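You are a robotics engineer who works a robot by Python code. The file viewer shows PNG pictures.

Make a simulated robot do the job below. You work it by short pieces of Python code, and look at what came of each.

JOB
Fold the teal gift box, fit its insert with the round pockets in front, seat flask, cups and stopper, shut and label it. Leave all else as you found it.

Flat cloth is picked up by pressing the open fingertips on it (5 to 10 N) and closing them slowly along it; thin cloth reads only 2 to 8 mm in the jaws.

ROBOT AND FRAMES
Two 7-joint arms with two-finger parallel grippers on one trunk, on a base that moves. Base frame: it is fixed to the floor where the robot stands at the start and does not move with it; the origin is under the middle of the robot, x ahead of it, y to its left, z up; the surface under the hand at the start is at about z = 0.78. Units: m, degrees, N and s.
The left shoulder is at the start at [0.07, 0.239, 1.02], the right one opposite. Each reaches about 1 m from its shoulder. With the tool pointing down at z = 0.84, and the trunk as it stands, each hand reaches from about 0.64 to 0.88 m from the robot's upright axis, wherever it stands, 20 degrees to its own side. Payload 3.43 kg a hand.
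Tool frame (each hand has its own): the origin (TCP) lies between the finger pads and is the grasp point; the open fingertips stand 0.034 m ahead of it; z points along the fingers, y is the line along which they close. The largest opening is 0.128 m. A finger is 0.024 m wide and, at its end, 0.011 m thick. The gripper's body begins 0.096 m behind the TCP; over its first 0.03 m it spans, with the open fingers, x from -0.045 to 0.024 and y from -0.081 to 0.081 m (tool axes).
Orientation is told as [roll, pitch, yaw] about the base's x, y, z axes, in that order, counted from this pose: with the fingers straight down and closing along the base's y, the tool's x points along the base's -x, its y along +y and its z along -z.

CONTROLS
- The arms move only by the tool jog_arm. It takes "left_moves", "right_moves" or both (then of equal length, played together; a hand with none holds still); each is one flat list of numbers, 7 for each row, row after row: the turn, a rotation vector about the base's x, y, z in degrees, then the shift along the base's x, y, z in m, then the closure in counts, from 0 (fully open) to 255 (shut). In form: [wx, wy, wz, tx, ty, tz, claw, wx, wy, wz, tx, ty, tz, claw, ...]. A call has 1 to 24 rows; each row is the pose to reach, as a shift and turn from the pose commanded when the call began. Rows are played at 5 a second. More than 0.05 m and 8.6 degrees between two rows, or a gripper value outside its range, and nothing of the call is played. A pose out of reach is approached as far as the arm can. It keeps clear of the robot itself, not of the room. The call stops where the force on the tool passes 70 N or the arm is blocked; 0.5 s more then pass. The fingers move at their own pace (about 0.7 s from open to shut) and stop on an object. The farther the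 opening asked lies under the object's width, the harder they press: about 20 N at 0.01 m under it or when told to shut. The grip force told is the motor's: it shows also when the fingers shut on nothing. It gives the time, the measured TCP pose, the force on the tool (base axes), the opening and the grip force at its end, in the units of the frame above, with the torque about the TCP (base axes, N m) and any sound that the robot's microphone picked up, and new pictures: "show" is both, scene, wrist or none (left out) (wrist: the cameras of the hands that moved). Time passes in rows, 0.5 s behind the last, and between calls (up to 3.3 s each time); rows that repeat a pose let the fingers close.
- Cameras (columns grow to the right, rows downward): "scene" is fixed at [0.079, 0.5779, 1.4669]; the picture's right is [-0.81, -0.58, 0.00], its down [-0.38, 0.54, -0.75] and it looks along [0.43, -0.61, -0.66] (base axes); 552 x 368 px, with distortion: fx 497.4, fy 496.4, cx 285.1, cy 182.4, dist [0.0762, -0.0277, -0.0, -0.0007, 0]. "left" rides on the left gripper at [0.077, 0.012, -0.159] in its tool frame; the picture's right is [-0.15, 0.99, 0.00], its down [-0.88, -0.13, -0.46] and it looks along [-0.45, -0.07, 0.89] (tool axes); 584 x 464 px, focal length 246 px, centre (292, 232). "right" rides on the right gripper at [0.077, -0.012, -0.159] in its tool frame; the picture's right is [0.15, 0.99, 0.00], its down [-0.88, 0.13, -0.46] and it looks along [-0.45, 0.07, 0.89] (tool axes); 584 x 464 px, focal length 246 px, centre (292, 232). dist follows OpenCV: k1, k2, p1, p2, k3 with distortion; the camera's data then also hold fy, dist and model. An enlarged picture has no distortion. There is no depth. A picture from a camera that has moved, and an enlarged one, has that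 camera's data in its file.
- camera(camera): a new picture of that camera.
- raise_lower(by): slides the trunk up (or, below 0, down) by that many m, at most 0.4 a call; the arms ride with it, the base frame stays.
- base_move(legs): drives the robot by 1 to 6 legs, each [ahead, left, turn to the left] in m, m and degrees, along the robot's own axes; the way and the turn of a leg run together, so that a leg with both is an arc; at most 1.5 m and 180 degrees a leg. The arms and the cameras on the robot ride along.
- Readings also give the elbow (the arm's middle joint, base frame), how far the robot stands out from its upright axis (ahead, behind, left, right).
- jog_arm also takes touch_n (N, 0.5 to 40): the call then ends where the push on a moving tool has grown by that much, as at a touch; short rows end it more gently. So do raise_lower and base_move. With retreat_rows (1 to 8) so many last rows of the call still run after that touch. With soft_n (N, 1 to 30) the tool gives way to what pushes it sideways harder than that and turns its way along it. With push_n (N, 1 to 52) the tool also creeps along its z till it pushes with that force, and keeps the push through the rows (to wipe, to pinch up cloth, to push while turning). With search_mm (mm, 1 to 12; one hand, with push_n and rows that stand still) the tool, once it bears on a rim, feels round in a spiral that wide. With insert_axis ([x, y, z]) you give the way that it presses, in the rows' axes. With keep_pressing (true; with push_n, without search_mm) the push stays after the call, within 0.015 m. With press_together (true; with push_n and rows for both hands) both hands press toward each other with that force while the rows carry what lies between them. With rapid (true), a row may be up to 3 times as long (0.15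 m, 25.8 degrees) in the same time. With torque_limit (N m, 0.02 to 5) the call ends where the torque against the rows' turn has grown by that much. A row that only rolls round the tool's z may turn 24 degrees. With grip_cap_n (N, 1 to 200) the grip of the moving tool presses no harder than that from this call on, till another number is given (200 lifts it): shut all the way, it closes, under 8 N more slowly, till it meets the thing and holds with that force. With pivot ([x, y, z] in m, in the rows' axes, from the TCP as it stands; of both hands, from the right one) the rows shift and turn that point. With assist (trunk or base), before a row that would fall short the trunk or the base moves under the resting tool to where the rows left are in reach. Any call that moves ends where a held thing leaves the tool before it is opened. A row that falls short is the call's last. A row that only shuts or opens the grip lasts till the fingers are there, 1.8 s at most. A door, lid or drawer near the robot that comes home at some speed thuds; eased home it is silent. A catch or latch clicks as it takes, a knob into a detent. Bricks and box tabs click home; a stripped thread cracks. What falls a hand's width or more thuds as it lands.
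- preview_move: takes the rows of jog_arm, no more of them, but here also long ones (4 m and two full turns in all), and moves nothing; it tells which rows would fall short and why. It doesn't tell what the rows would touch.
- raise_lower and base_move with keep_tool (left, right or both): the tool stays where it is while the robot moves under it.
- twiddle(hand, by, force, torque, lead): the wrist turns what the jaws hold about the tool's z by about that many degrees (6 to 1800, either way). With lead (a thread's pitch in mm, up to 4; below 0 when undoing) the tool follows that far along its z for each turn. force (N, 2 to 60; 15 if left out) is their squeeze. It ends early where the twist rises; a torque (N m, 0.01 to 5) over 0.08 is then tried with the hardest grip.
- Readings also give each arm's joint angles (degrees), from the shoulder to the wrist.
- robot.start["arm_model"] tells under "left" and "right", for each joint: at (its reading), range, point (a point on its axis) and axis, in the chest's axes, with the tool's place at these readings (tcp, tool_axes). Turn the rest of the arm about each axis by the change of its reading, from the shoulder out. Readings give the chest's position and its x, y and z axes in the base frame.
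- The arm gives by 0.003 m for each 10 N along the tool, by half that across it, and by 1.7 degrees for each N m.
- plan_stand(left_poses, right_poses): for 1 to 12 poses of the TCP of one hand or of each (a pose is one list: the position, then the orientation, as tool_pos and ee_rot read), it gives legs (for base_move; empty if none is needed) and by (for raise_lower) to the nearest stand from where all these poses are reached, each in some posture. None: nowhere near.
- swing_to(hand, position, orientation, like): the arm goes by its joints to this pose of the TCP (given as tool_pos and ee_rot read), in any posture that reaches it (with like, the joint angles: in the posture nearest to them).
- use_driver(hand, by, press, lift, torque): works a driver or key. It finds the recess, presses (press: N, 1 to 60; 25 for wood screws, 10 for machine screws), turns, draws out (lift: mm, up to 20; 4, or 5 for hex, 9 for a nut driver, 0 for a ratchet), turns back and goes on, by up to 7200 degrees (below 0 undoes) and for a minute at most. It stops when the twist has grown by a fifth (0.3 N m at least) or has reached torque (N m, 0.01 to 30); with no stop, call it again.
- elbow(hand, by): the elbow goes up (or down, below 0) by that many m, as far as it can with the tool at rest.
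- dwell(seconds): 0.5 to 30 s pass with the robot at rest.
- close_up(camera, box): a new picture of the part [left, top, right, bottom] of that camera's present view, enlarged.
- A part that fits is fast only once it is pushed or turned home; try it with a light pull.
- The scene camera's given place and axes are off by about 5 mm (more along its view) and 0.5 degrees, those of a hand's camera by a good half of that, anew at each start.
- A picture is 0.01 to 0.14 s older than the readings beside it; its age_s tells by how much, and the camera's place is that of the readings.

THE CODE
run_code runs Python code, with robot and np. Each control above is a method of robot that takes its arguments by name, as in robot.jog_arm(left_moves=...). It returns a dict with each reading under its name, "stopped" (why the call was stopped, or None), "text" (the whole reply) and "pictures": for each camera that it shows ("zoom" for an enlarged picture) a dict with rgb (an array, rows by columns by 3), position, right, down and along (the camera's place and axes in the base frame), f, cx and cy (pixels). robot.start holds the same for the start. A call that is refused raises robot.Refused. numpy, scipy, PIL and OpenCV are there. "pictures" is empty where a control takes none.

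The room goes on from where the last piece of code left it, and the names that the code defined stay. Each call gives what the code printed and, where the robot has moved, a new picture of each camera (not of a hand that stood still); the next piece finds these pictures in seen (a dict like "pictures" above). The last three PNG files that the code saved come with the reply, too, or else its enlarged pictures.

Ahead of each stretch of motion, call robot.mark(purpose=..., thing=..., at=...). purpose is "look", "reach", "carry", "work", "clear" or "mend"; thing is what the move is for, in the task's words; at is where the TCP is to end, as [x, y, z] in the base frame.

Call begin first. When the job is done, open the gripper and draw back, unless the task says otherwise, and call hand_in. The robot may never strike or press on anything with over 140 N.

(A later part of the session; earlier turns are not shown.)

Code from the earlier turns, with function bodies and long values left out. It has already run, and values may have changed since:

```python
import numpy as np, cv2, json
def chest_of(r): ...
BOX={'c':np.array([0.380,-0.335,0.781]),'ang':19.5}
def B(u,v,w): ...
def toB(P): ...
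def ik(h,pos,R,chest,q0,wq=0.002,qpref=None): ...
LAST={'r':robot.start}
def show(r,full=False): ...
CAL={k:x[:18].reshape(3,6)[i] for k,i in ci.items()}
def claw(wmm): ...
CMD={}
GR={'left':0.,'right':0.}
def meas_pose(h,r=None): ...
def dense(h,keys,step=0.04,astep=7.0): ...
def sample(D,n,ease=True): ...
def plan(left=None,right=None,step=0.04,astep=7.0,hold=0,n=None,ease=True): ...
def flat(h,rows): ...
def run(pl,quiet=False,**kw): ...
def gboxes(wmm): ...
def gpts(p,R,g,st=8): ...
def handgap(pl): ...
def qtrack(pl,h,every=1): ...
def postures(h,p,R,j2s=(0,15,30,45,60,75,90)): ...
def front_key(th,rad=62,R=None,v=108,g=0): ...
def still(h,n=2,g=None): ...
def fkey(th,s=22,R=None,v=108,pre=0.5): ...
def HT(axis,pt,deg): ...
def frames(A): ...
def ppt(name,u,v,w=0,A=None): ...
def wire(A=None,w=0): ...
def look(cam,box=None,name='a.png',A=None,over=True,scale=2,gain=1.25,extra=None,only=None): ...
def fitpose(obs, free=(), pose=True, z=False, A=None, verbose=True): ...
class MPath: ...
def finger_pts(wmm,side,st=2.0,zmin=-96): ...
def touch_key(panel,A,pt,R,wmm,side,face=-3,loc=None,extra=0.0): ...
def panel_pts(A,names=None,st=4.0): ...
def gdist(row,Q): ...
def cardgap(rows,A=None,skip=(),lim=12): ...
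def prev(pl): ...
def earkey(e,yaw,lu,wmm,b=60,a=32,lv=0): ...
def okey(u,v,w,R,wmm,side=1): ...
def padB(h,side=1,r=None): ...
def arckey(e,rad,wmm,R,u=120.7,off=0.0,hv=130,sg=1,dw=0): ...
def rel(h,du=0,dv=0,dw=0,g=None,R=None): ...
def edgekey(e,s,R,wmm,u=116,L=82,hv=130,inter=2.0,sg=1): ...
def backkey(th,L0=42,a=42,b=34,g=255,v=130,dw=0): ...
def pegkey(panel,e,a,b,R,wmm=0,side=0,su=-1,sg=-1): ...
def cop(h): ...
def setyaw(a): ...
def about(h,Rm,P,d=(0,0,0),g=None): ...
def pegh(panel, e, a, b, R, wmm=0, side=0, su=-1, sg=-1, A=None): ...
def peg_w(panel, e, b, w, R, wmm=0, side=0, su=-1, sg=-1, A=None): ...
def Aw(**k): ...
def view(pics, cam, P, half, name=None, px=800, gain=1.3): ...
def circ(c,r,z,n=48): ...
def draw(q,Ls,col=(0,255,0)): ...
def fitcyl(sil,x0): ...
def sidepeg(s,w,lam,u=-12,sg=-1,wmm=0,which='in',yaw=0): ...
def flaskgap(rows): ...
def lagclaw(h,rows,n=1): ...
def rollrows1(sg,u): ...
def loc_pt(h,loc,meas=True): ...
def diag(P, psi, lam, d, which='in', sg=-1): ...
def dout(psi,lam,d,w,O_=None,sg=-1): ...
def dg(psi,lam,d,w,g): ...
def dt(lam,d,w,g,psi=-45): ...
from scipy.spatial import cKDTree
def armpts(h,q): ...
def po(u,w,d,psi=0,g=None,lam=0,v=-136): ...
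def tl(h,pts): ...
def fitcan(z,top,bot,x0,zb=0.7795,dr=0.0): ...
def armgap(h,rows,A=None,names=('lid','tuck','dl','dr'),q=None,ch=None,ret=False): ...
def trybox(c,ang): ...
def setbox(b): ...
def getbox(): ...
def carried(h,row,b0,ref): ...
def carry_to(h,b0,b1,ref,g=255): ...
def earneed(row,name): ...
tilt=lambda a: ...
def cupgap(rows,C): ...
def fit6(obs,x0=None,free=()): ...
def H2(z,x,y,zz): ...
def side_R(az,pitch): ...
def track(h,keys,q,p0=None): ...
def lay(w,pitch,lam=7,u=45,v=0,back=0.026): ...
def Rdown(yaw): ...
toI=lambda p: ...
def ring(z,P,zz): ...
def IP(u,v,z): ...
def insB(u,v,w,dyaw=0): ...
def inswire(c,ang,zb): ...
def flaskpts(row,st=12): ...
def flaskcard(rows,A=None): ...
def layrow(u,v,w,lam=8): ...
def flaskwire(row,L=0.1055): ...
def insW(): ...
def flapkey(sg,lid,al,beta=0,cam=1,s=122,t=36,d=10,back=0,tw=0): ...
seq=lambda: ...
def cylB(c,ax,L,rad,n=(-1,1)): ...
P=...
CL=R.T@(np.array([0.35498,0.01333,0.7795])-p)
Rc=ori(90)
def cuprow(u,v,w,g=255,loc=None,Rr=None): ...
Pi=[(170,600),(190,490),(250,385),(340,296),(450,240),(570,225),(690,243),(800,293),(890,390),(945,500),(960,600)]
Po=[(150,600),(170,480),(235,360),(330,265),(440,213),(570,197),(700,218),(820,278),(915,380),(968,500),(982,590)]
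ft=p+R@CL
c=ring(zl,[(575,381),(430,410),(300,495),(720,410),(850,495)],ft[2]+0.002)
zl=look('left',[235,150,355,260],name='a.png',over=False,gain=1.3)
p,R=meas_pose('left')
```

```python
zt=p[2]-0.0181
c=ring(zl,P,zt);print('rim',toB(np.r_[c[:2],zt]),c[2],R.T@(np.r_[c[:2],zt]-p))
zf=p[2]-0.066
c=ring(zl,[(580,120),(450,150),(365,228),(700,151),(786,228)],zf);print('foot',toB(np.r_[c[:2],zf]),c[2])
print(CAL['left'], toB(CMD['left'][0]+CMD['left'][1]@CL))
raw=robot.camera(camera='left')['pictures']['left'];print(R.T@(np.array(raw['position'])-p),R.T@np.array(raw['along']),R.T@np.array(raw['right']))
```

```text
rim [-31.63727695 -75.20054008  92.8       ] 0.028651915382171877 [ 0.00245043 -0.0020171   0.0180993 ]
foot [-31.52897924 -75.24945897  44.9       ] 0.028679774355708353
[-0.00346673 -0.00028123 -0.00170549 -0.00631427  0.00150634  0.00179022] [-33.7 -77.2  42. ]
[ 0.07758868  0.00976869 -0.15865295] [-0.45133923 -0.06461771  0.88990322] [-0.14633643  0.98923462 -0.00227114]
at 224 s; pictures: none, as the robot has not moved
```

```python
pl=plan(left=[cuprow(-33.8,-79.0,30),cuprow(-33.8,-79.0,1)],step=0.006,ease=False)
robot.mark(purpose='carry',thing='cup 1 into its pocket',at=pl['left'][-1][0].tolist())
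r=run(pl,touch_n=5)
p,R=meas_pose('left');print('foot',toB(p+R@CL))
zl=look('left',[235,140,355,250],name='a.png',over=False,gain=1.6)
```

```text
t 226.4 stopped: stopped in row 7 (left hand): the force on the tool changed by as much as was asked; the commanded pose now lies on the row's line, as far along as the tool got
  left tcp [0.4348, -0.3627, 0.8543] rot [-0.1, -0.2, 98.3] tipB [-33.9 -75.2  38.1] F_B [ 0.6 -0.2 -0.1] w 0.057 g 20.0 q [83, 0, -110, 89, -97, 70, 2]
  right tcp [0.5133, -0.6229, 0.9981] rot [0.2, 0.2, -81.7] tipB [   5.3 -344.2  181.9] F_B [-0.1  0.8  0.3] w 0.065 g 0.1 q [74, 61, -73, 109, -97, 94, -43]
  > left joints allow a turn about the tool's z of: [170.0, -170.0]
  > stops so far: 1, the hardest at 77 N
  > stopped in row 7 (left hand): the force on the tool changed by as much as was asked; the commanded pose now lies on the row's line, as far along as the tool got
foot [-34.3969452  -76.54439715   3.99544823]
at 226 s; pictures: scene, left, a.png
```

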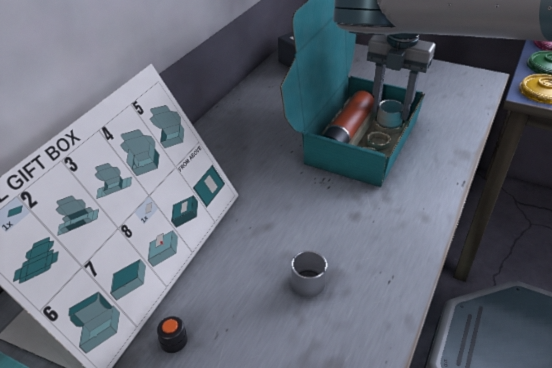

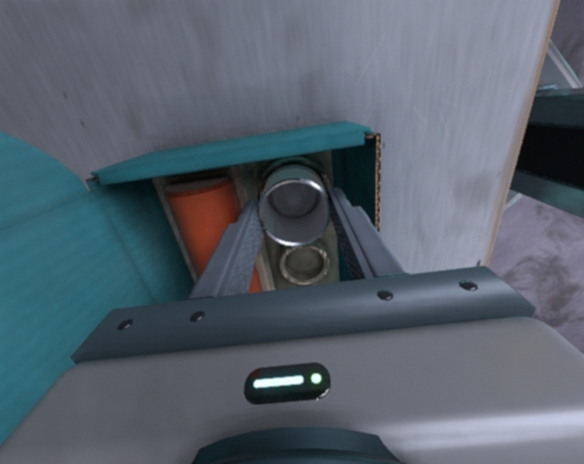

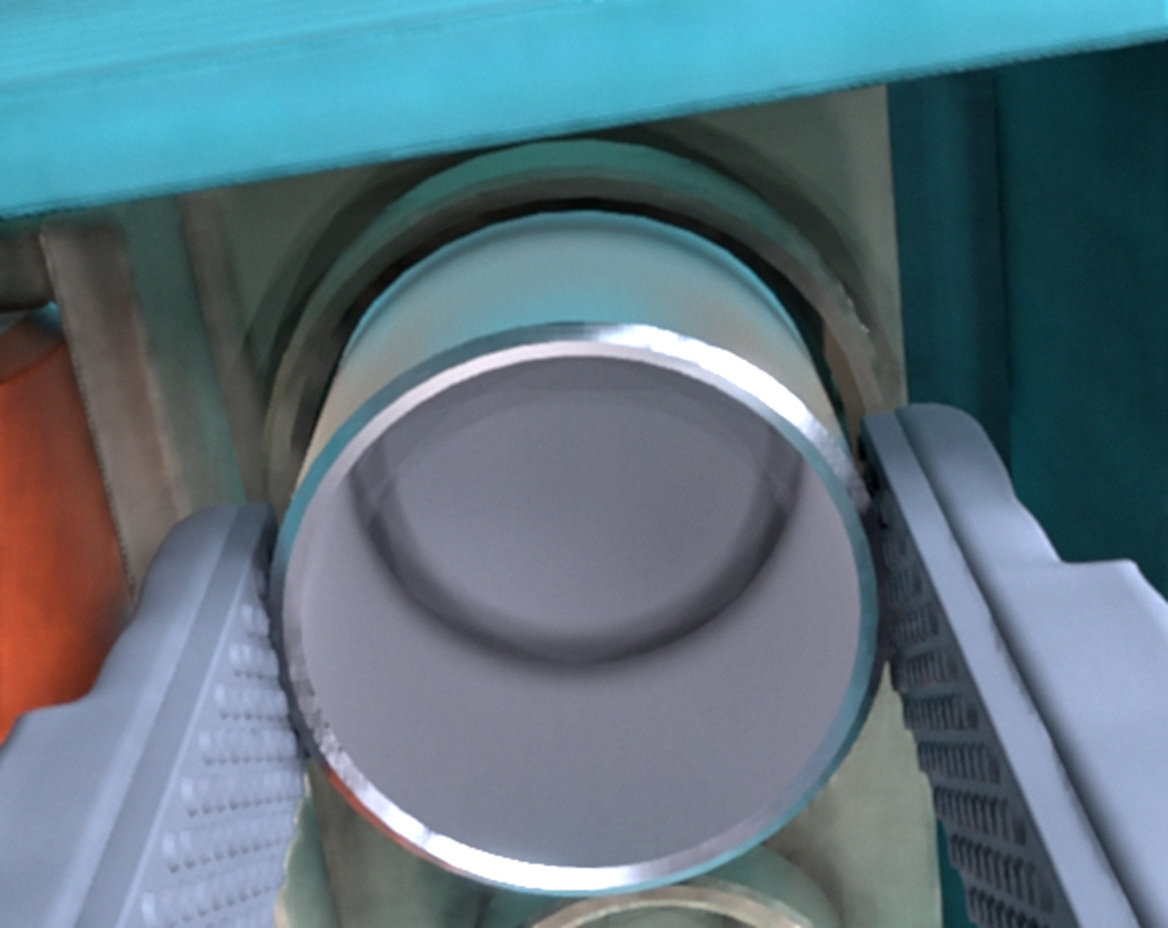

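```python
p,R=CMD['left'];g=claw(66)
C2=np.array([0.3437+0.0015,0.1269-0.003,0.847]);c2=toB(C2);print(c2)
keys=[(p+[0,0,0.03],R,g),(B(-36,-60,140),Rc,g),(B(-38,-20,158),Rc,claw(80)),(B(-45,200,158),Rc,claw(90)),(B(c2[0],c2[1]-30,145),Rc,claw(90)),(B(c2[0],c2[1],110),Rc,claw(90)),(C2,Rc,claw(90))]
rows=[(p,R,g)]*2+plan(left=keys)['left']
rows=[(a,b,min(c,g)) for a,b,c in rows]
cardgap(rows,lim=8);print(armgap('left',rows));print(cupgap(rows,(0.3452,0.1239,0.029,0.052)),len(rows))
```

```text
[-50.65467359 419.13805987  64.8       ]
[(100, 23, 0), (100, 23, 0), (101, 23, 0), (103, 24, 0), (112, 26, 0), (121, 30, 0), (124, 35, 0), (125, 35, 0), (126, 32, 0), (129, 29, 0), (137, 27, 0), (151, 25, 0), (171, 24, 0), (194, 24, 0), (213, 24, 0), (232, 25, 0), (254, 26, 0), (257, 29, 0), (247, 31, 0), (241, 33, 0)]
16 20
at 226 s; pictures: none, as the robot has not moved
```

```python
robot.mark(purpose='reach',thing='cup 2',at=C2.tolist())
r=run({'left':rows})
zl=look('left',[215,140,375,267],name='a.png',over=False,gain=1.3)
zs=look('scene',[280,60,450,200],name='b.png',over=False,gain=1.3)
```

```text
t 231.7 stopped: None
  left tcp [0.3467, 0.1227, 0.8473] rot [0.2, 0.4, 98.8] tipB [-49.5 417.5  31.1] F_B [-0.1 -0.6  0.8] w 0.0899 g 0.0 q [88, 61, -118, 112, -103, 62, -36]
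  right tcp [0.5136, -0.6214, 0.9987] rot [0.2, 0.2, -81.7] tipB [   5.9 -342.7  182.5] F_B [0.6 0.  0.3] w 0.065 g 0.0 q [74, 61, -74, 109, -97, 94, -44]
  > left joints allow a turn about the tool's z of: [130.0, -210.0]
  > stops so far: 1, the hardest at 77 N
at 232 s; pictures: scene, left, a.png, b.png
```

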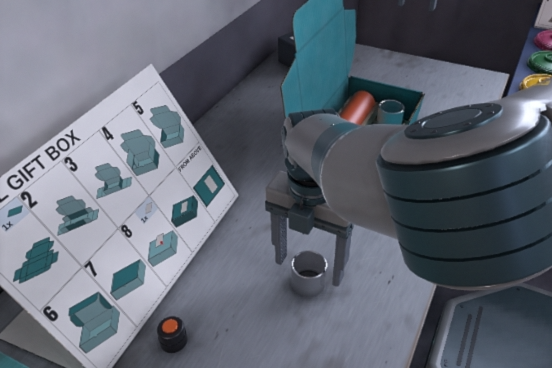

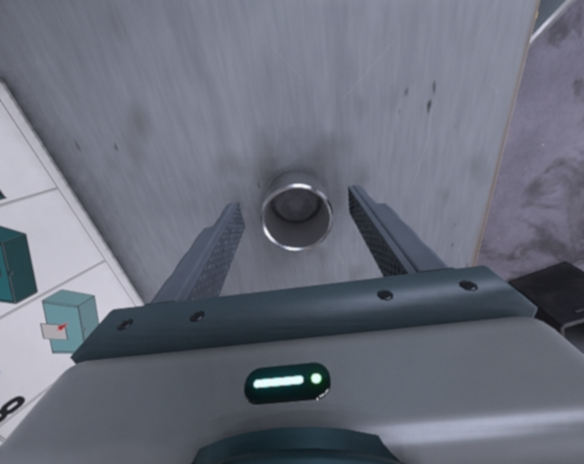

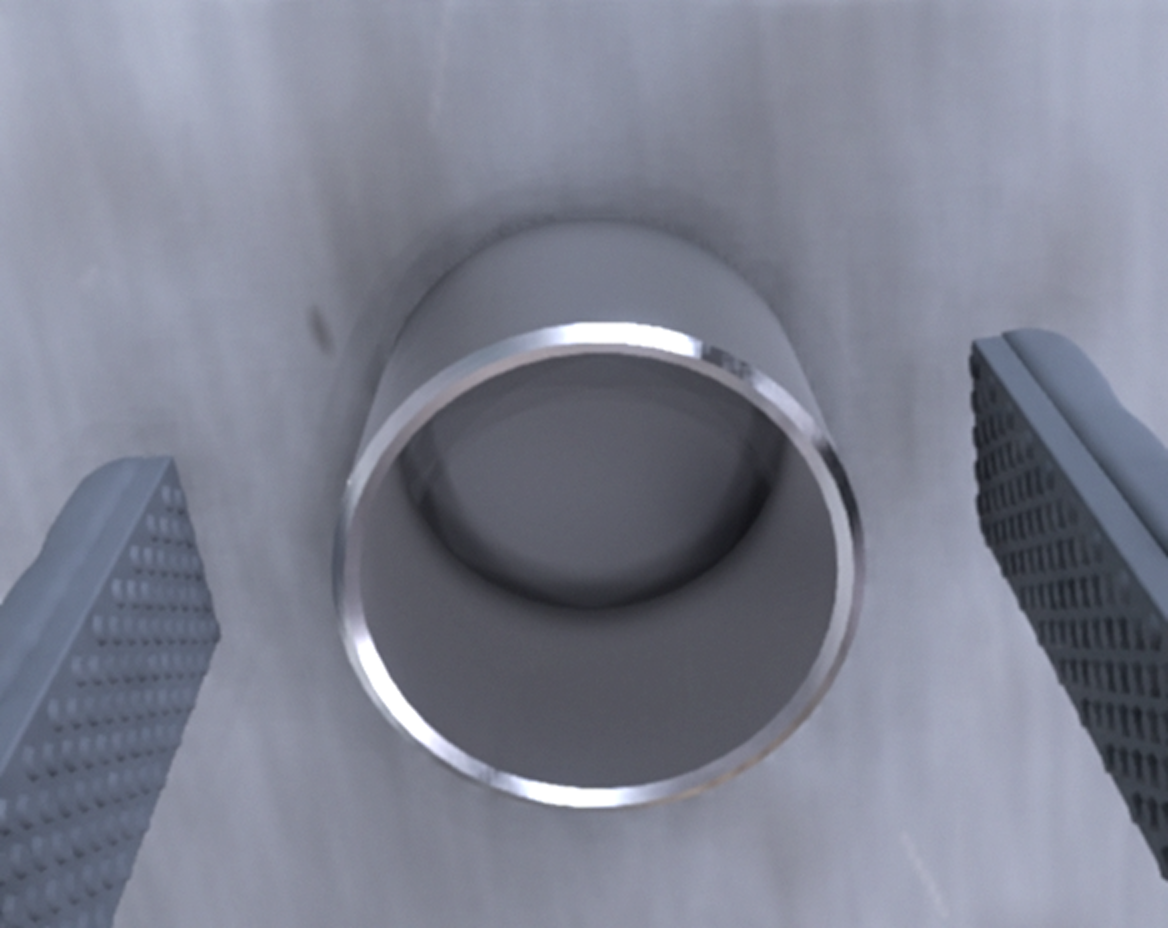

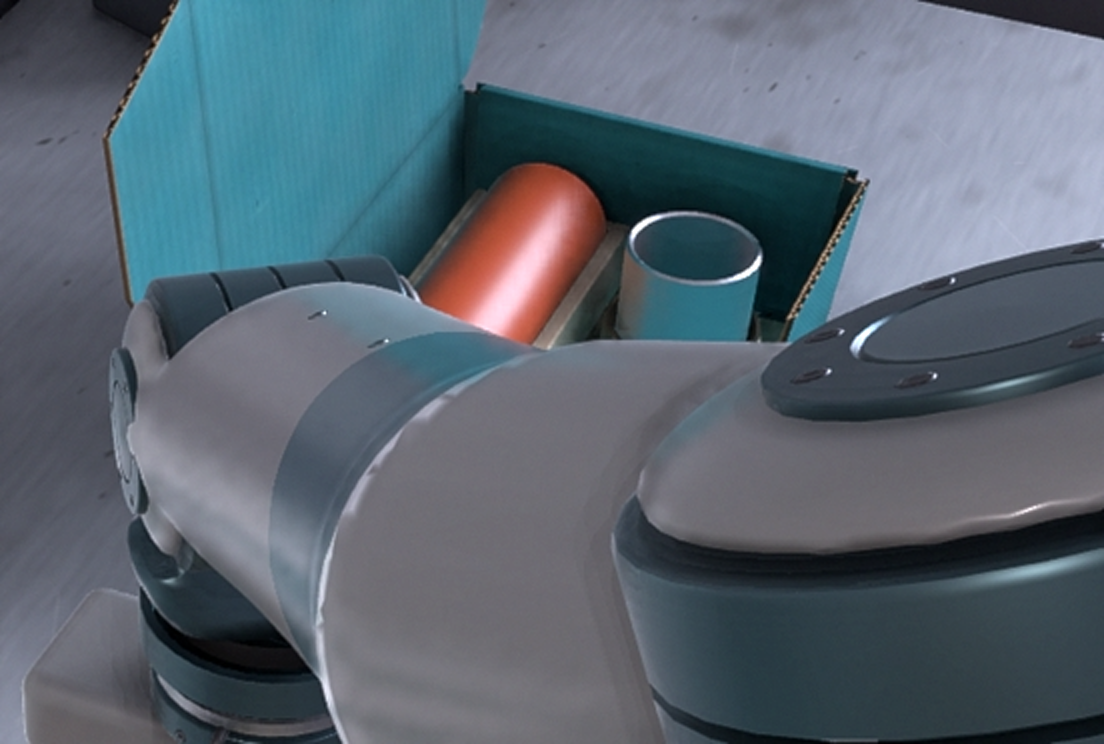

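```python
p,R=meas_pose('left')
c=ring(zl,[(605,321),(440,372),(348,490),(337,600),(380,705),(480,782),(590,807),(720,783),(830,690),(865,550),(830,435),(750,361)],0.8295);print(c,R.T@(np.r_[c[:2],0.7795]-p)*1000)
CL=R.T@(np.r_[c[:2],0.7795]-p);CL[1]=0.0005
p,R=CMD['left']
robot.mark(purpose='reach',thing='cup 2',at=p.tolist())
r=run({'left':[(p,R,255)]*3})
assert 0.052<r['left_gripper_width']<0.06
f0=toB(p+R@CL)
pl=plan(left=[cuprow(f0[0],f0[1],22),cuprow(f0[0]+3,f0[1]-45,75),cuprow(-42,230,110),cuprow(-35,110,110),cuprow(-33.8,80,97),cuprow(-33.8,72,72),cuprow(-33.8,72,42)])
cardgap(pl['left'],lim=8);print([toB(a+b@CL).round().tolist() for a,b,_ in pl['left']])
robot.mark(purpose='carry',thing='cup 2 to its pocket',at=pl['left'][-1][0].tolist())
r=run(pl)
zl=look('left',[235,130,355,255],name='a.png',over=False,gain=1.8)
```

```text
[0.34449517 0.12586125 0.02913611] [-3.93458627  1.45865946 67.77968785]
t 232.6 stopped: None
  left tcp [0.3465, 0.1225, 0.8475] rot [0.3, 0.4, 98.8] tipB [-49.8 417.3  31.3] F_B [-0.3  0.1 -0.1] w 0.056 g 19.8 q [88, 61, -118, 112, -103, 62, -36]
  right tcp [0.5137, -0.6213, 0.9987] rot [0.2, 0.2, -81.7] tipB [   6.  -342.7  182.5] F_B [ 0.1 -0.5  0.8] w 0.065 g 0.0 q [74, 61, -74, 109, -97, 94, -44]
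  > left joints allow a turn about the tool's z of: [130.0, -210.0]
  > stops so far: 1, the hardest at 77 N
[[-51.0, 423.0, 20.0], [-50.0, 400.0, 50.0], [-48.0, 373.0, 76.0], [-46.0, 336.0, 85.0], [-45.0, 299.0, 94.0], [-43.0, 261.0, 103.0], [-42.0, 224.0, 110.0], [-39.0, 186.0, 110.0], [-37.0, 147.0, 110.0], [-35.0, 109.0, 110.0], [-34.0, 78.0, 91.0], [-34.0, 72.0, 59.0], [-34.0, 72.0, 42.0]]
t 236.6 stopped: None
  left tcp [0.4141, -0.2193, 0.891] rot [0.3, 0.3, 98.8] tipB [-33.4  69.3  74.8] F_B [ 0.6 -0.3 -1. ] w 0.056 g 20.0 q [88, 19, -110, 108, -98, 71, 0]
  right tcp [0.5132, -0.6227, 0.9979] rot [0.2, 0.2, -81.7] tipB [   5.3 -344.   181.7] F_B [-0.3 -1.3  0. ] w 0.065 g 0.1 q [74, 61, -74, 109, -97, 94, -43]
  > left joints allow a turn about the tool's z of: [170.0, -190.0]
  > stops so far: 1, the hardest at 77 N
at 237 s; pictures: scene, left, a.png
```

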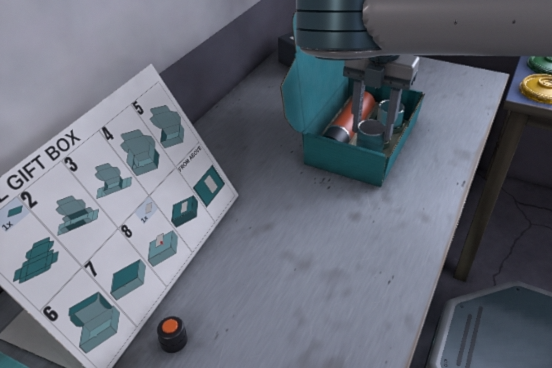

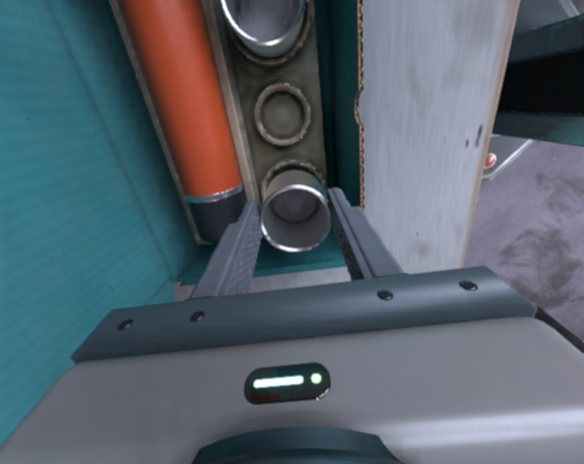

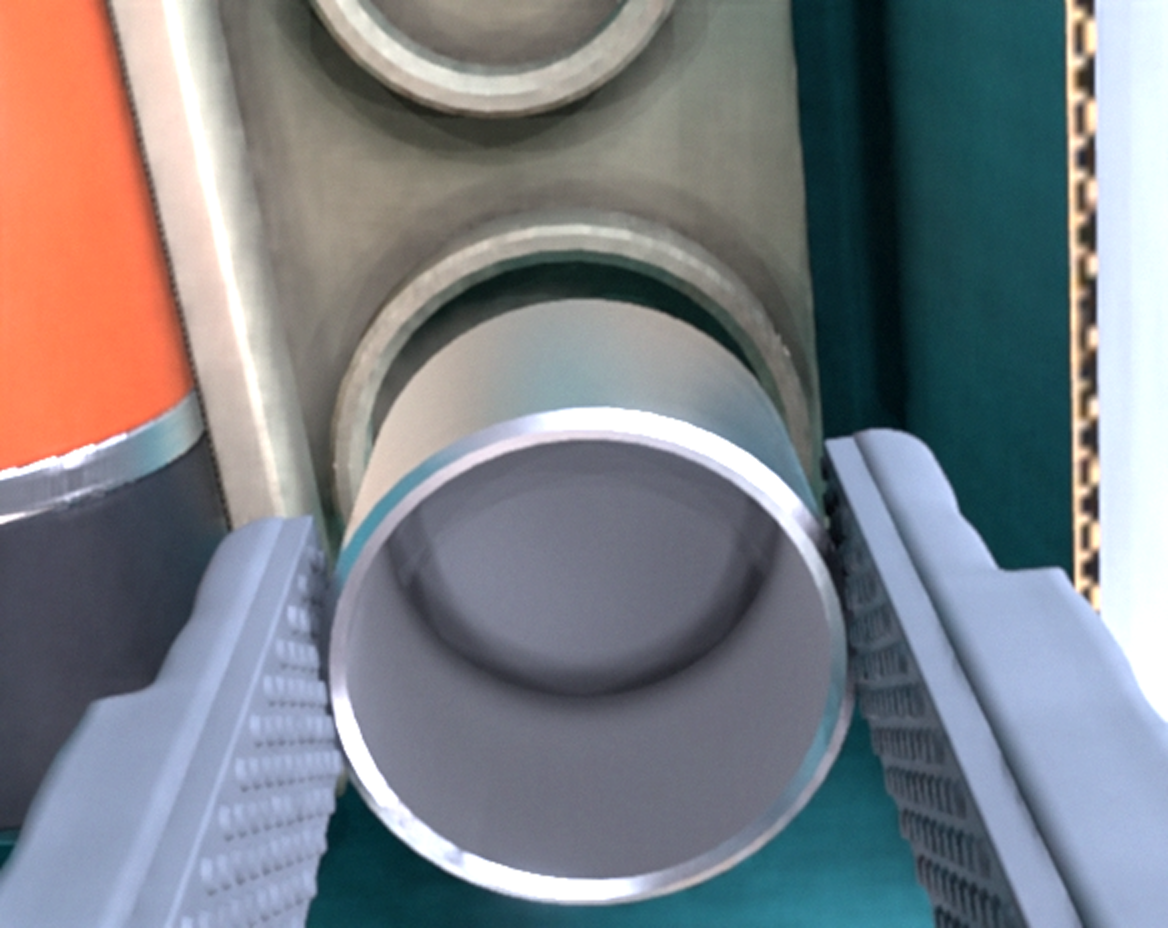

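```python
p,R=meas_pose('left')
for w in (16,17.5,19):
    zz=BOX['c'][2]+w/1000;c=ring(zl,[(370,435),(385,378),(430,315),(500,268),(580,251),(660,266),(730,315),(775,385)],zz);print(w,toB(np.r_[c[:2],zz]).round(1),round(c[2]*1000,1))
zt=p[2]-0.0178
c=ring(zl,[(595,406),(440,453),(342,570),(330,680),(375,795),(480,878),(590,903),(720,873),(820,785),(847,650),(818,535),(730,445)],zt);print('rim',toB(np.r_[c[:2],zt]).round(1),c[2])
zf=p[2]-0.066
c=ring(zl,[(590,298),(470,327),(392,402),(700,330),(775,405)],zf);print('foot',toB(np.r_[c[:2],zf]).round(1),c[2])
print('pose foot',toB(p+R@CL))
zm=look('left',[235,70,335,210],name='a.png',over=False,gain=1.8)
```

```text
16 [-32.   73.3  16. ] 30.2
17.5 [-32.1  72.8  17.5] 30.0
19 [-32.1  72.3  19. ] 29.8
rim [-32.5  72.3  91. ] 0.0287520616844759
foot [-32.2  72.1  42.8] 0.028959419373387356
pose foot [-34.11328689  73.09888084  41.00418695]
at 237 s; pictures: a.png
```

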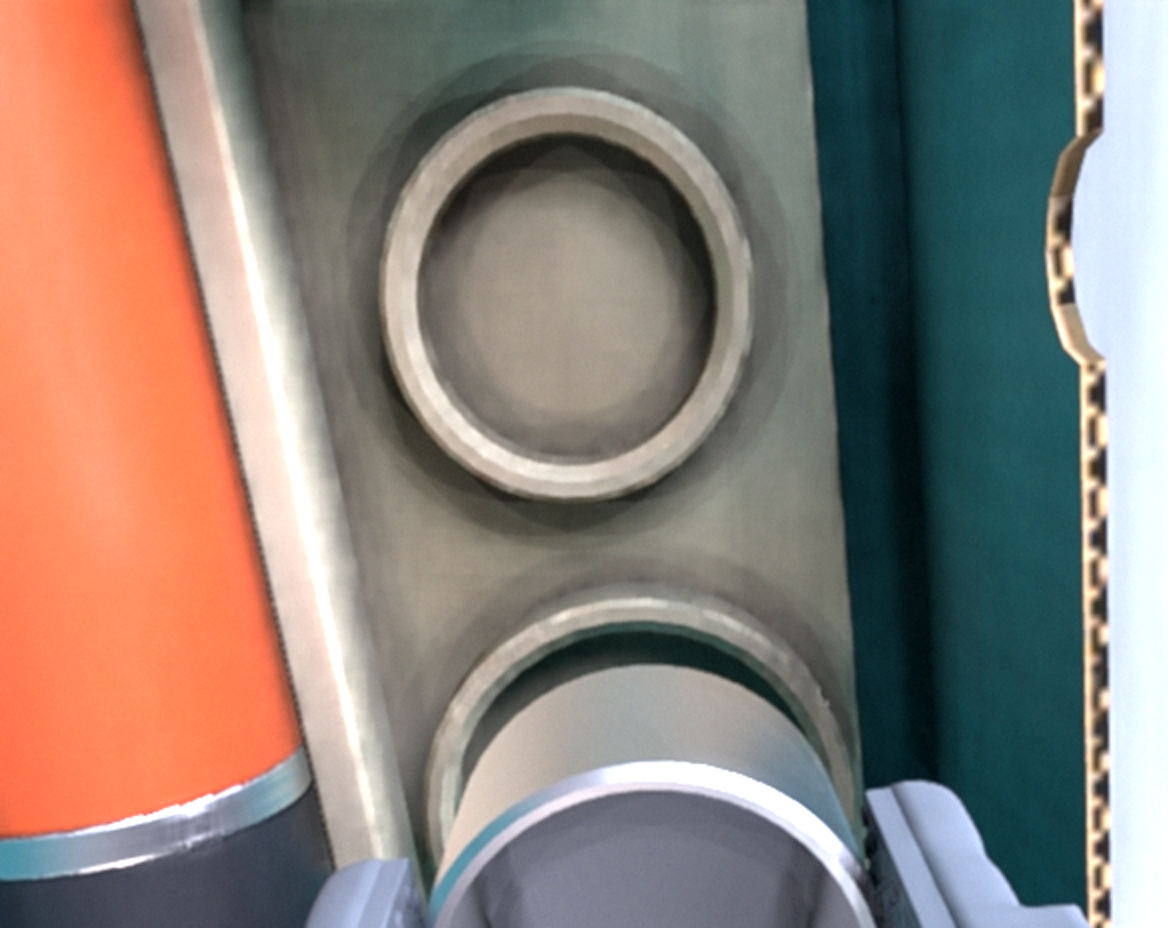

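```python
zz=BOX['c'][2]+0.0175;c=ring(zm,[(565,133),(450,195),(417,290),(455,405),(560,464),(670,420),(717,300),(680,190)],zz);print('mid',toB(np.r_[c[:2],zz]).round(1),round(c[2]*1000,1))
pl=plan(left=[cuprow(-33.6,72.5,30),cuprow(-33.6,72.5,1)],step=0.006,ease=False)
robot.mark(purpose='carry',thing='cup 2 into its pocket',at=pl['left'][-1][0].tolist())
r=run(pl,touch_n=5)
p,R=meas_pose('left');print('foot',toB(p+R@CL))
zl=look('left',[235,140,355,260],name='a.png',over=False,gain=1.6)
zs=look('scene',[130,295,220,365],name='b.png',over=False,gain=1.5,extra=[circ((0.4535,0.332),0.0194,0.7795),circ((0.4535,0.332),0.0194,0.8181)])
```

```text
mid [-31.6  -2.   17.5] 21.0
t 239.1 stopped: stopped in row 7 (left hand): the force on the tool changed by as much as was asked; the commanded pose now lies on the row's line, as far along as the tool got
  left tcp [0.4149, -0.2184, 0.8549] rot [0.2, 0.0, 98.7] tipB [-32.4  70.3  38.7] F_B [ 0.7  1.9 -0.3] w 0.056 g 19.7 q [85, 18, -112, 105, -102, 68, 0]
  right tcp [0.5133, -0.6227, 0.9977] rot [0.2, 0.2, -81.7] tipB [   5.4 -344.   181.5] F_B [ 0.1 -0.3  0.3] w 0.065 g 0.0 q [74, 61, -74, 109, -97, 94, -43]
  > left joints allow a turn about the tool's z of: [170.0, -180.0]
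  > stops so far: 1, the hardest at 77 N
  > stopped in row 7 (left hand): the force on the tool changed by as much as was asked; the commanded pose now lies on the row's line, as far along as the tool got
foot [-33.06575134  74.227605     4.92247042]
at 239 s; pictures: scene, left, a.png, b.png
```

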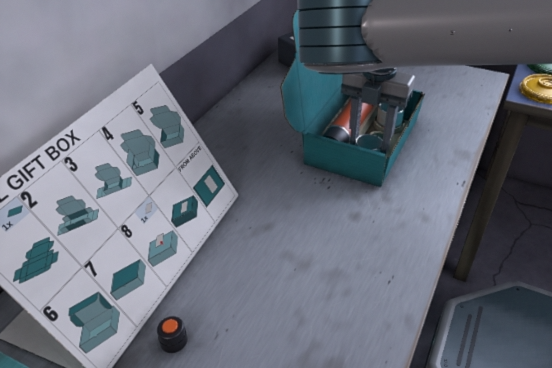

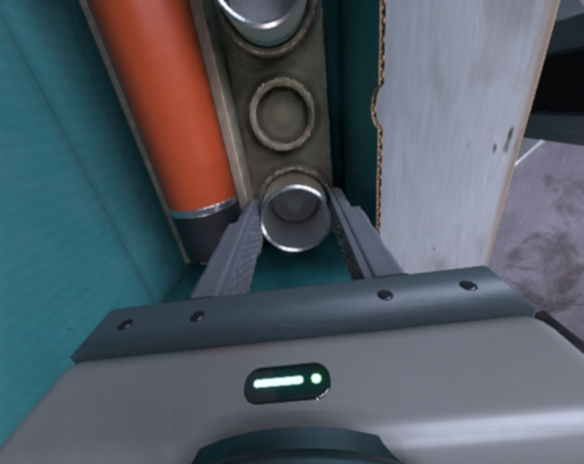

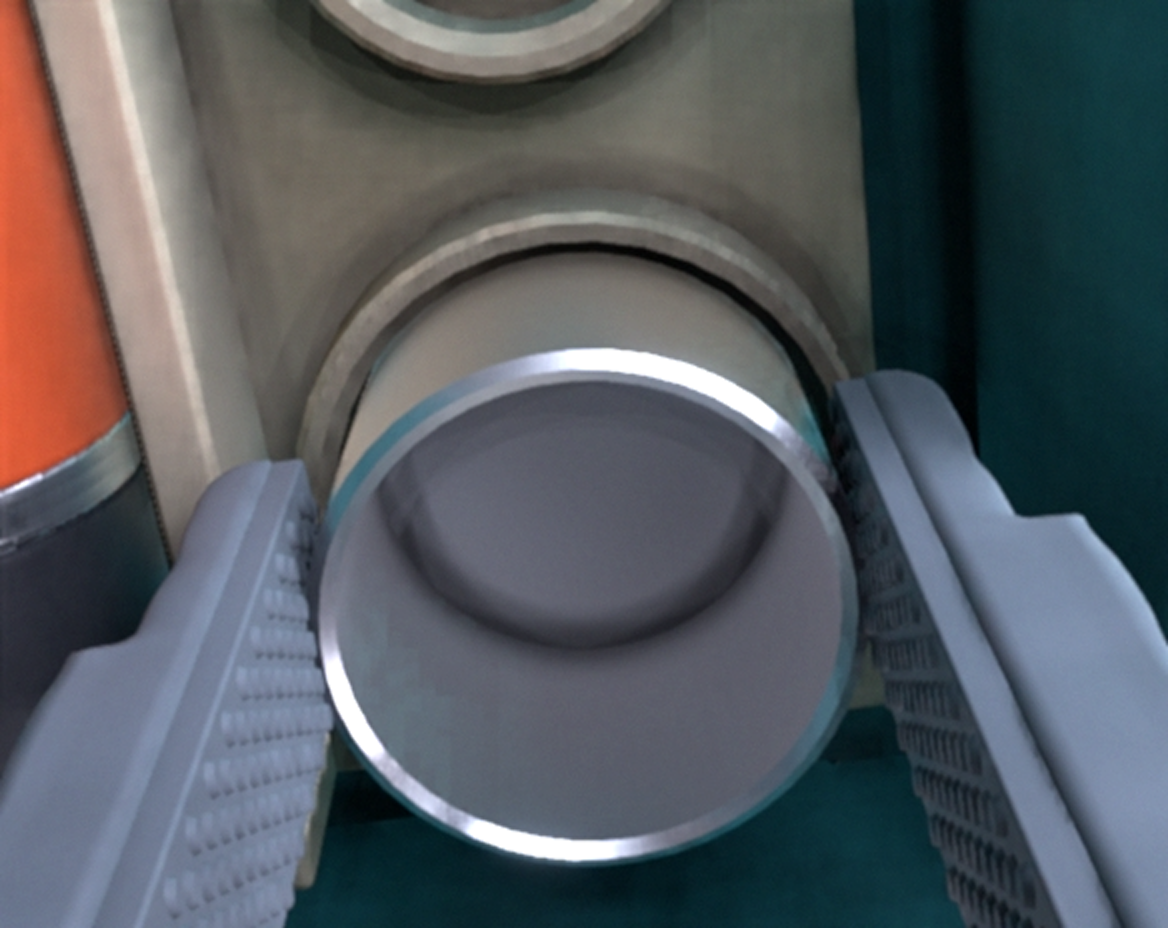

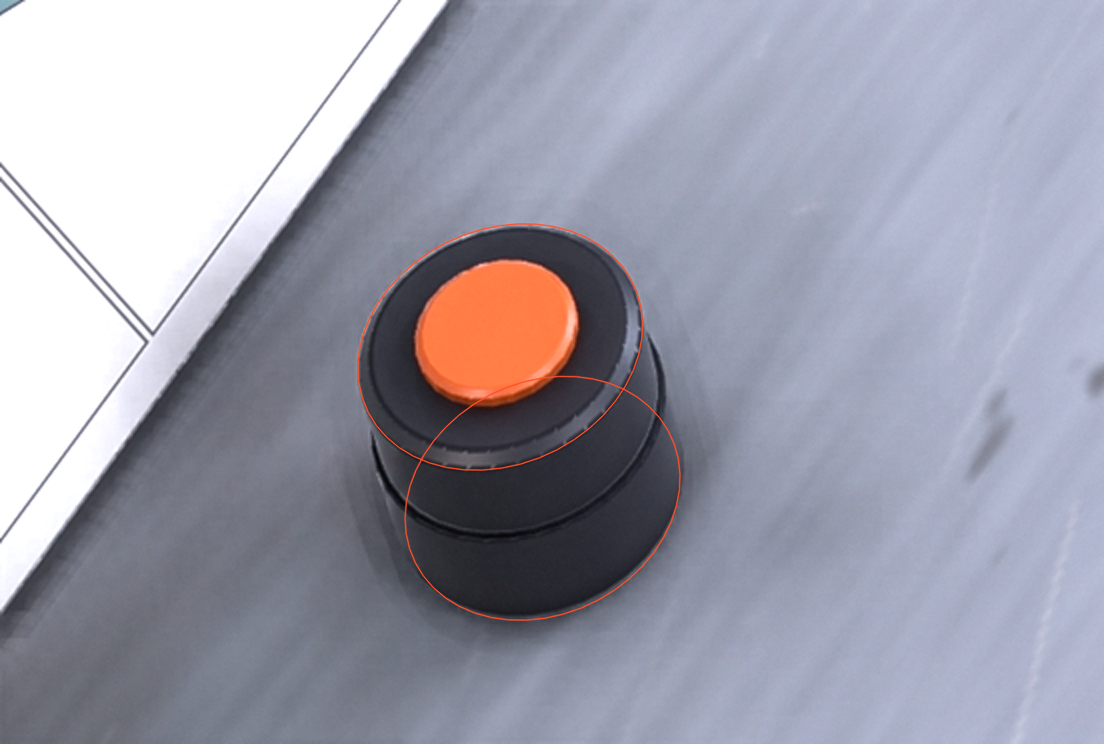

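```python
a=H2(zs,0,612,0.7795);b=H2(zs,447,0,0.7795);print(a,b)
zS=look('scene',name='a.png',over=False)
e0=H2(zS,473,394,0.7795);print(e0)
d=(b-a)/np.linalg.norm(b-a);nrm=np.array([d[1],-d[0],0]);nrm*=np.sign(nrm[0]);print(d,nrm,'stopper to edge',(np.array([0.4535,0.332,0.7795])-a)@nrm)
# top corner: on the ray through (298,130), in the vertical plane across the edge at e0
o=np.array(zS['position']);q=H2(zS,298,130,0.7795);t=((e0-o)@d)/((q-o)@d);top=o+t*(q-o);print('top',top,(top-e0)@nrm)
EAS=(e0,d,(top-e0))
EP=np.array([e0-d*s+(top-e0)*t for s in np.linspace(0,0.46,47) for t in np.linspace(0,1,35)]);ET=cKDTree(EP)
def easgap(rows): return [round(ET.query(gpts(*r_[:3]))[0].min()*1000) for r_ in rows]
S=np.array([0.4545,0.330,0.7795+0.056])
for yaw in (98.5,115,130):
    Rs=Rdown(yaw);print(yaw,easgap([(S,Rs,claw(66)),(S+[0,0,0.05],Rs,claw(66))]),ik('left',S,Rs,chest_of(LAST['r']),np.array([88,61,-118,112,-103,62,-36.]),wq=0.02))
```

```text
[0.50340271 0.38861949 0.7795    ] [0.52625906 0.27837418 0.7795    ]
[0.58120128 0.02109977 0.7795    ]
[ 0.20300566 -0.97917756  0.        ] [ 0.97917756  0.20300566 -0.        ] stopper to edge -0.06035769265600553
top [0.72926621 0.05179698 1.03829558] 0.15121356549462553
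98.5 [26, 51] (array([  79.9043737 ,   55.43389666, -107.65817425,   62.90875552,
        -83.04511301,   64.26297425,  -83.25889381]), np.float64(1.240163427569571e-05), np.float64(0.005453409788940432), 39.34182574792551)
115 [25, 50] (array([  80.10555815,   55.39421755, -108.05478888,   62.90450832,
        -82.82188243,   64.113949  ,  -66.78196926]), np.float64(1.0932667396864735e-05), np.float64(0.004626565259909452), 38.945211123246224)
130 [26, 51] (array([  80.30013709,   55.35487728, -108.43922132,   62.89948387,
        -82.60444676,   63.96938146,  -51.80588655]), np.float64(9.613687421077397e-06), np.float64(0.003907335866491164), 38.56077868056077)
at 239 s; pictures: a.png
```

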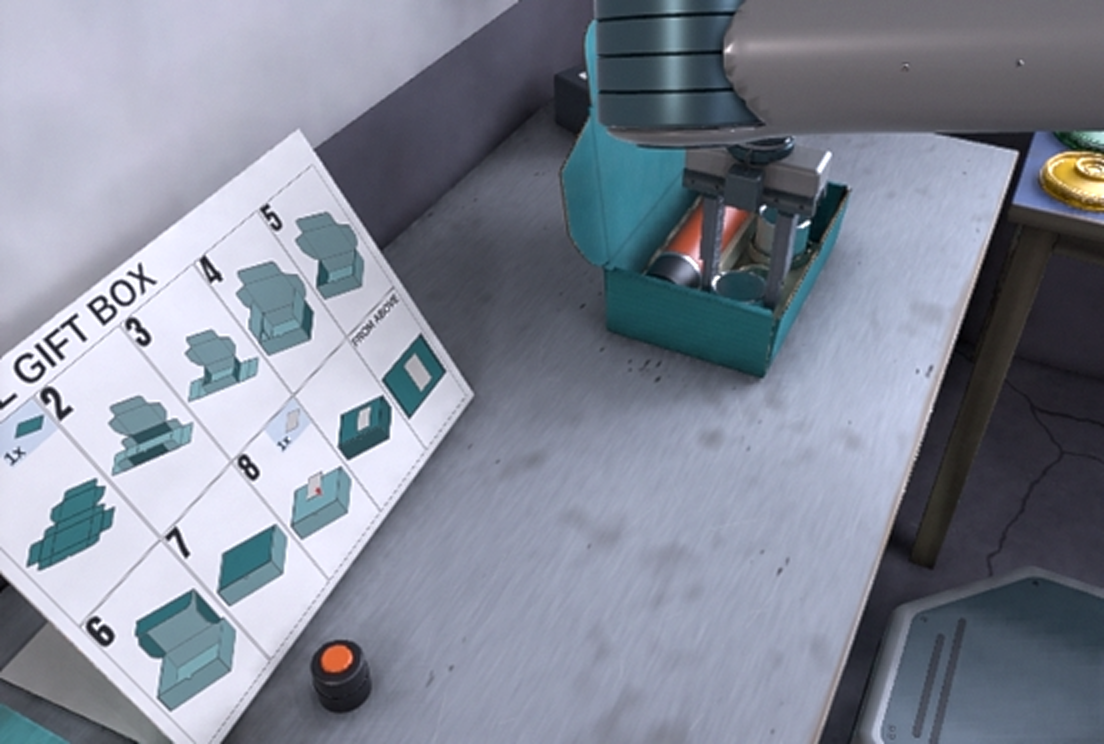

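```python
p,R=CMD['left'];g=claw(66);s=toB(S)
keys=[(p+[0,0,0.03],R,g),(B(-33,85,145),Rc,g),(B(-28,150,160),Rc,g),(B(s[0]-25,s[1]-110,150),Rc,g),(B(s[0]-3,s[1]-12,112),Rc,g),(B(s[0],s[1],90),Rc,g),(S,Rc,g)]
rows=[(p,R,g)]*2+plan(left=keys,step=0.045)['left']
rows=[(a,b,g) for a,b,c in rows]
cardgap(rows,lim=8);ag=armgap('left',rows);print(ag);eg=easgap(rows);print(eg,len(rows))
assert min(eg)>15 and min(a[0] for a in ag)>30
robot.mark(purpose='reach',thing='stopper',at=S.tolist())
r=run({'left':rows})
zl=look('left',[235,150,355,245],name='a.png',over=False,gain=1.3)
```

```text
[(97, 35, 0), (97, 36, 0), (98, 37, 0), (100, 38, 0), (112, 34, 0), (117, 31, 0), (123, 30, 0), (133, 31, 0), (153, 33, 0), (179, 35, 0), (198, 38, 0), (223, 40, 0), (253, 41, 0), (286, 41, 0), (317, 41, 0), (347, 43, 0), (377, 44, 0), (377, 44, 0), (373, 45, 0)]
[254, 254, 258, 263, 267, 243, 216, 190, 171, 158, 146, 133, 120, 108, 93, 75, 57, 36, 26] 19
t 244.3 stopped: None
  left tcp [0.4548, 0.3281, 0.8317] rot [0.0, 0.1, 98.2] tipB [ 87.9 604.8  15.5] F_B [-0.5 -0.7  0.8] w 0.0659 g 0.1 q [81, 55, -110, 63, -82, 63, -83]
  right tcp [0.5127, -0.6218, 0.9995] rot [0.2, 0.2, -81.7] tipB [   4.9 -343.   183.3] F_B [-0.  -0.1 -0.2] w 0.065 g 0.0 q [73, 61, -73, 109, -97, 94, -44]
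  > left joints allow a turn about the tool's z of: [80.0, -260.0]
  > stops so far: 1, the hardest at 77 N
at 244 s; pictures: scene, left, a.png
```

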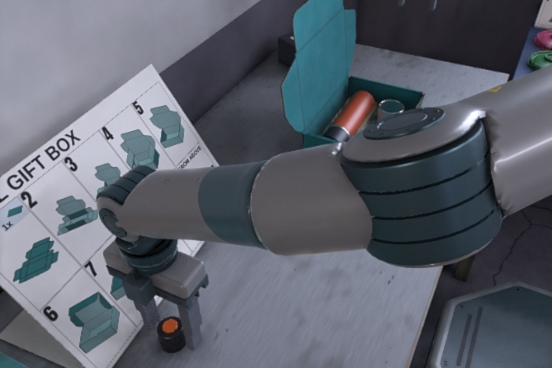

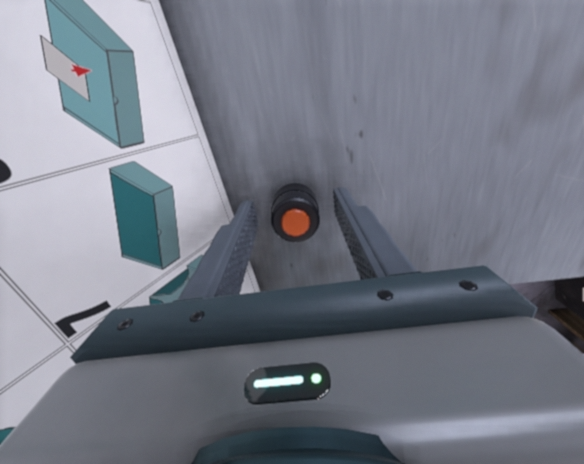

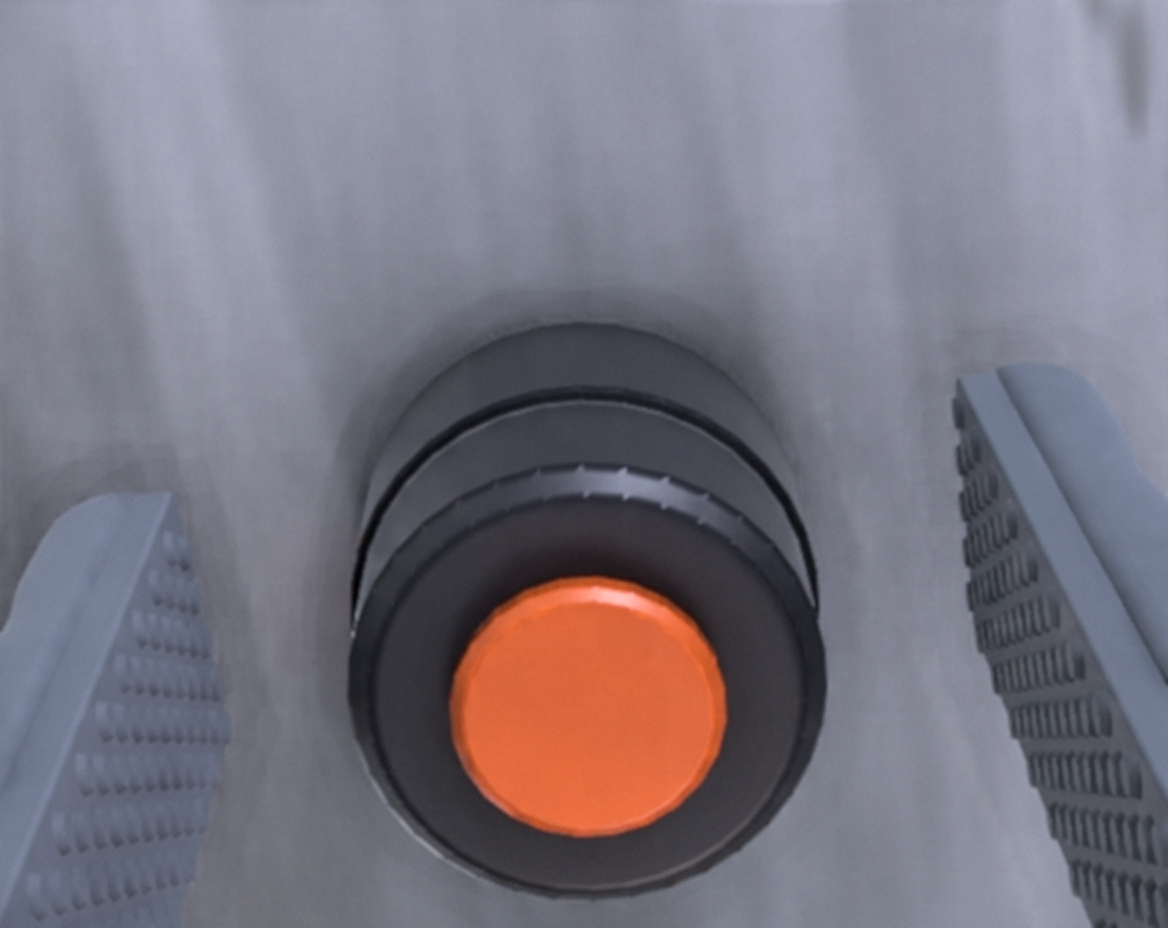

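```python
p,R=meas_pose('left')
c=ring(zl,[(585,466),(440,515),(360,630),(350,710),(400,820),(490,882),(590,897),(700,868),(800,778),(826,680),(795,575),(700,492)],0.8165);print(c,R.T@(np.r_[c[:2],0.7795]-p)*1000)
off=R.T@(np.r_[c[:2],0.7795]-p)
pc,Rr=CMD['left'];pn=pc+np.array([0,0,0.003])+R[:,0]*off[0]*0.7
r=run({'left':[(pn,Rr,GR['left']),(pn,Rr,255),(pn,Rr,255),(pn,Rr,255)]})
assert 0.034<r['left_gripper_width']<0.042
p,R=meas_pose('left');CL=R.T@(np.r_[c[:2],0.7795]-p);CL[1]=0.0005;print(CL)
f0=toB(CMD['left'][0]+CMD['left'][1]@CL)
pl=plan(left=[cuprow(f0[0]-2,f0[1],25),cuprow(f0[0]-20,f0[1]-70,75),cuprow(-15,230,108),cuprow(-33,60,108),cuprow(-33.5,8,95),cuprow(-33.5,-2.5,70),cuprow(-33.5,-2.5,38)],step=0.045)
cardgap(pl['left'],lim=8);print([toB(a+b@CL).round().tolist() for a,b,_ in pl['left']]);print(easgap(pl['left']))
robot.mark(purpose='carry',thing='stopper to its pocket',at=pl['left'][-1][0].tolist())
r=run(pl)
zl=look('left',[235,140,355,245],name='a.png',over=False,gain=1.8)
```

```text
[0.45764135 0.33143652 0.01923398] [-2.98824983 -3.28818349 52.19486402]
t 245.4 stopped: None
  left tcp [0.4552, 0.3299, 0.8361] rot [0.1, 0.2, 98.2] tipB [ 88.5 606.5  19.9] F_B [ 0.4 -0.1  0. ] w 0.0395 g 20.4 q [81, 55, -110, 63, -82, 63, -84]
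  right tcp [0.5128, -0.6216, 0.9995] rot [0.2, 0.2, -81.7] tipB [   5.  -342.8  183.3] F_B [-0.2 -0.5 -0.2] w 0.065 g 0.1 q [73, 61, -73, 109, -97, 94, -44]
  > left joints allow a turn about the tool's z of: [80.0, -260.0]
  > stops so far: 1, the hardest at 77 N
[-0.00137017  0.0005      0.05659088]
[[85.0, 610.0, 25.0], [77.0, 576.0, 49.0], [68.0, 542.0, 74.0], [57.0, 502.0, 79.0], [46.0, 461.0, 83.0], [35.0, 420.0, 88.0], [25.0, 379.0, 92.0], [14.0, 338.0, 97.0], [3.0, 297.0, 101.0], [-8.0, 256.0, 105.0], [-17.0, 215.0, 108.0], [-21.0, 172.0, 108.0], [-26.0, 130.0, 108.0], [-30.0, 88.0, 108.0], [-33.0, 46.0, 104.0], [-33.0, 7.0, 92.0], [-33.0, -3.0, 57.0], [-33.0, -3.0, 38.0]]
[70, 91, 113, 127, 140, 154, 168, 181, 195, 208, 223, 236, 256, 280, 306, 328, 323, 316]
t 250.1 stopped: None
  left tcp [0.4263, -0.2946, 0.8756] rot [0.1, 0.1, 98.2] tipB [-32.4  -6.8  59.4] F_B [ 0.1  0.5 -0.6] w 0.0395 g 19.6 q [86, 9, -110, 100, -98, 71, 2]
  right tcp [0.5133, -0.6234, 0.9988] rot [0.2, 0.2, -81.7] tipB [   5.3 -344.7  182.6] F_B [ 0.6  0.6 -0.4] w 0.065 g 0.0 q [74, 61, -74, 109, -97, 94, -43]
  > left joints allow a turn about the tool's z of: [170.0, -170.0]
  > stops so far: 1, the hardest at 77 N
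at 250 s; pictures: scene, left, a.png
```

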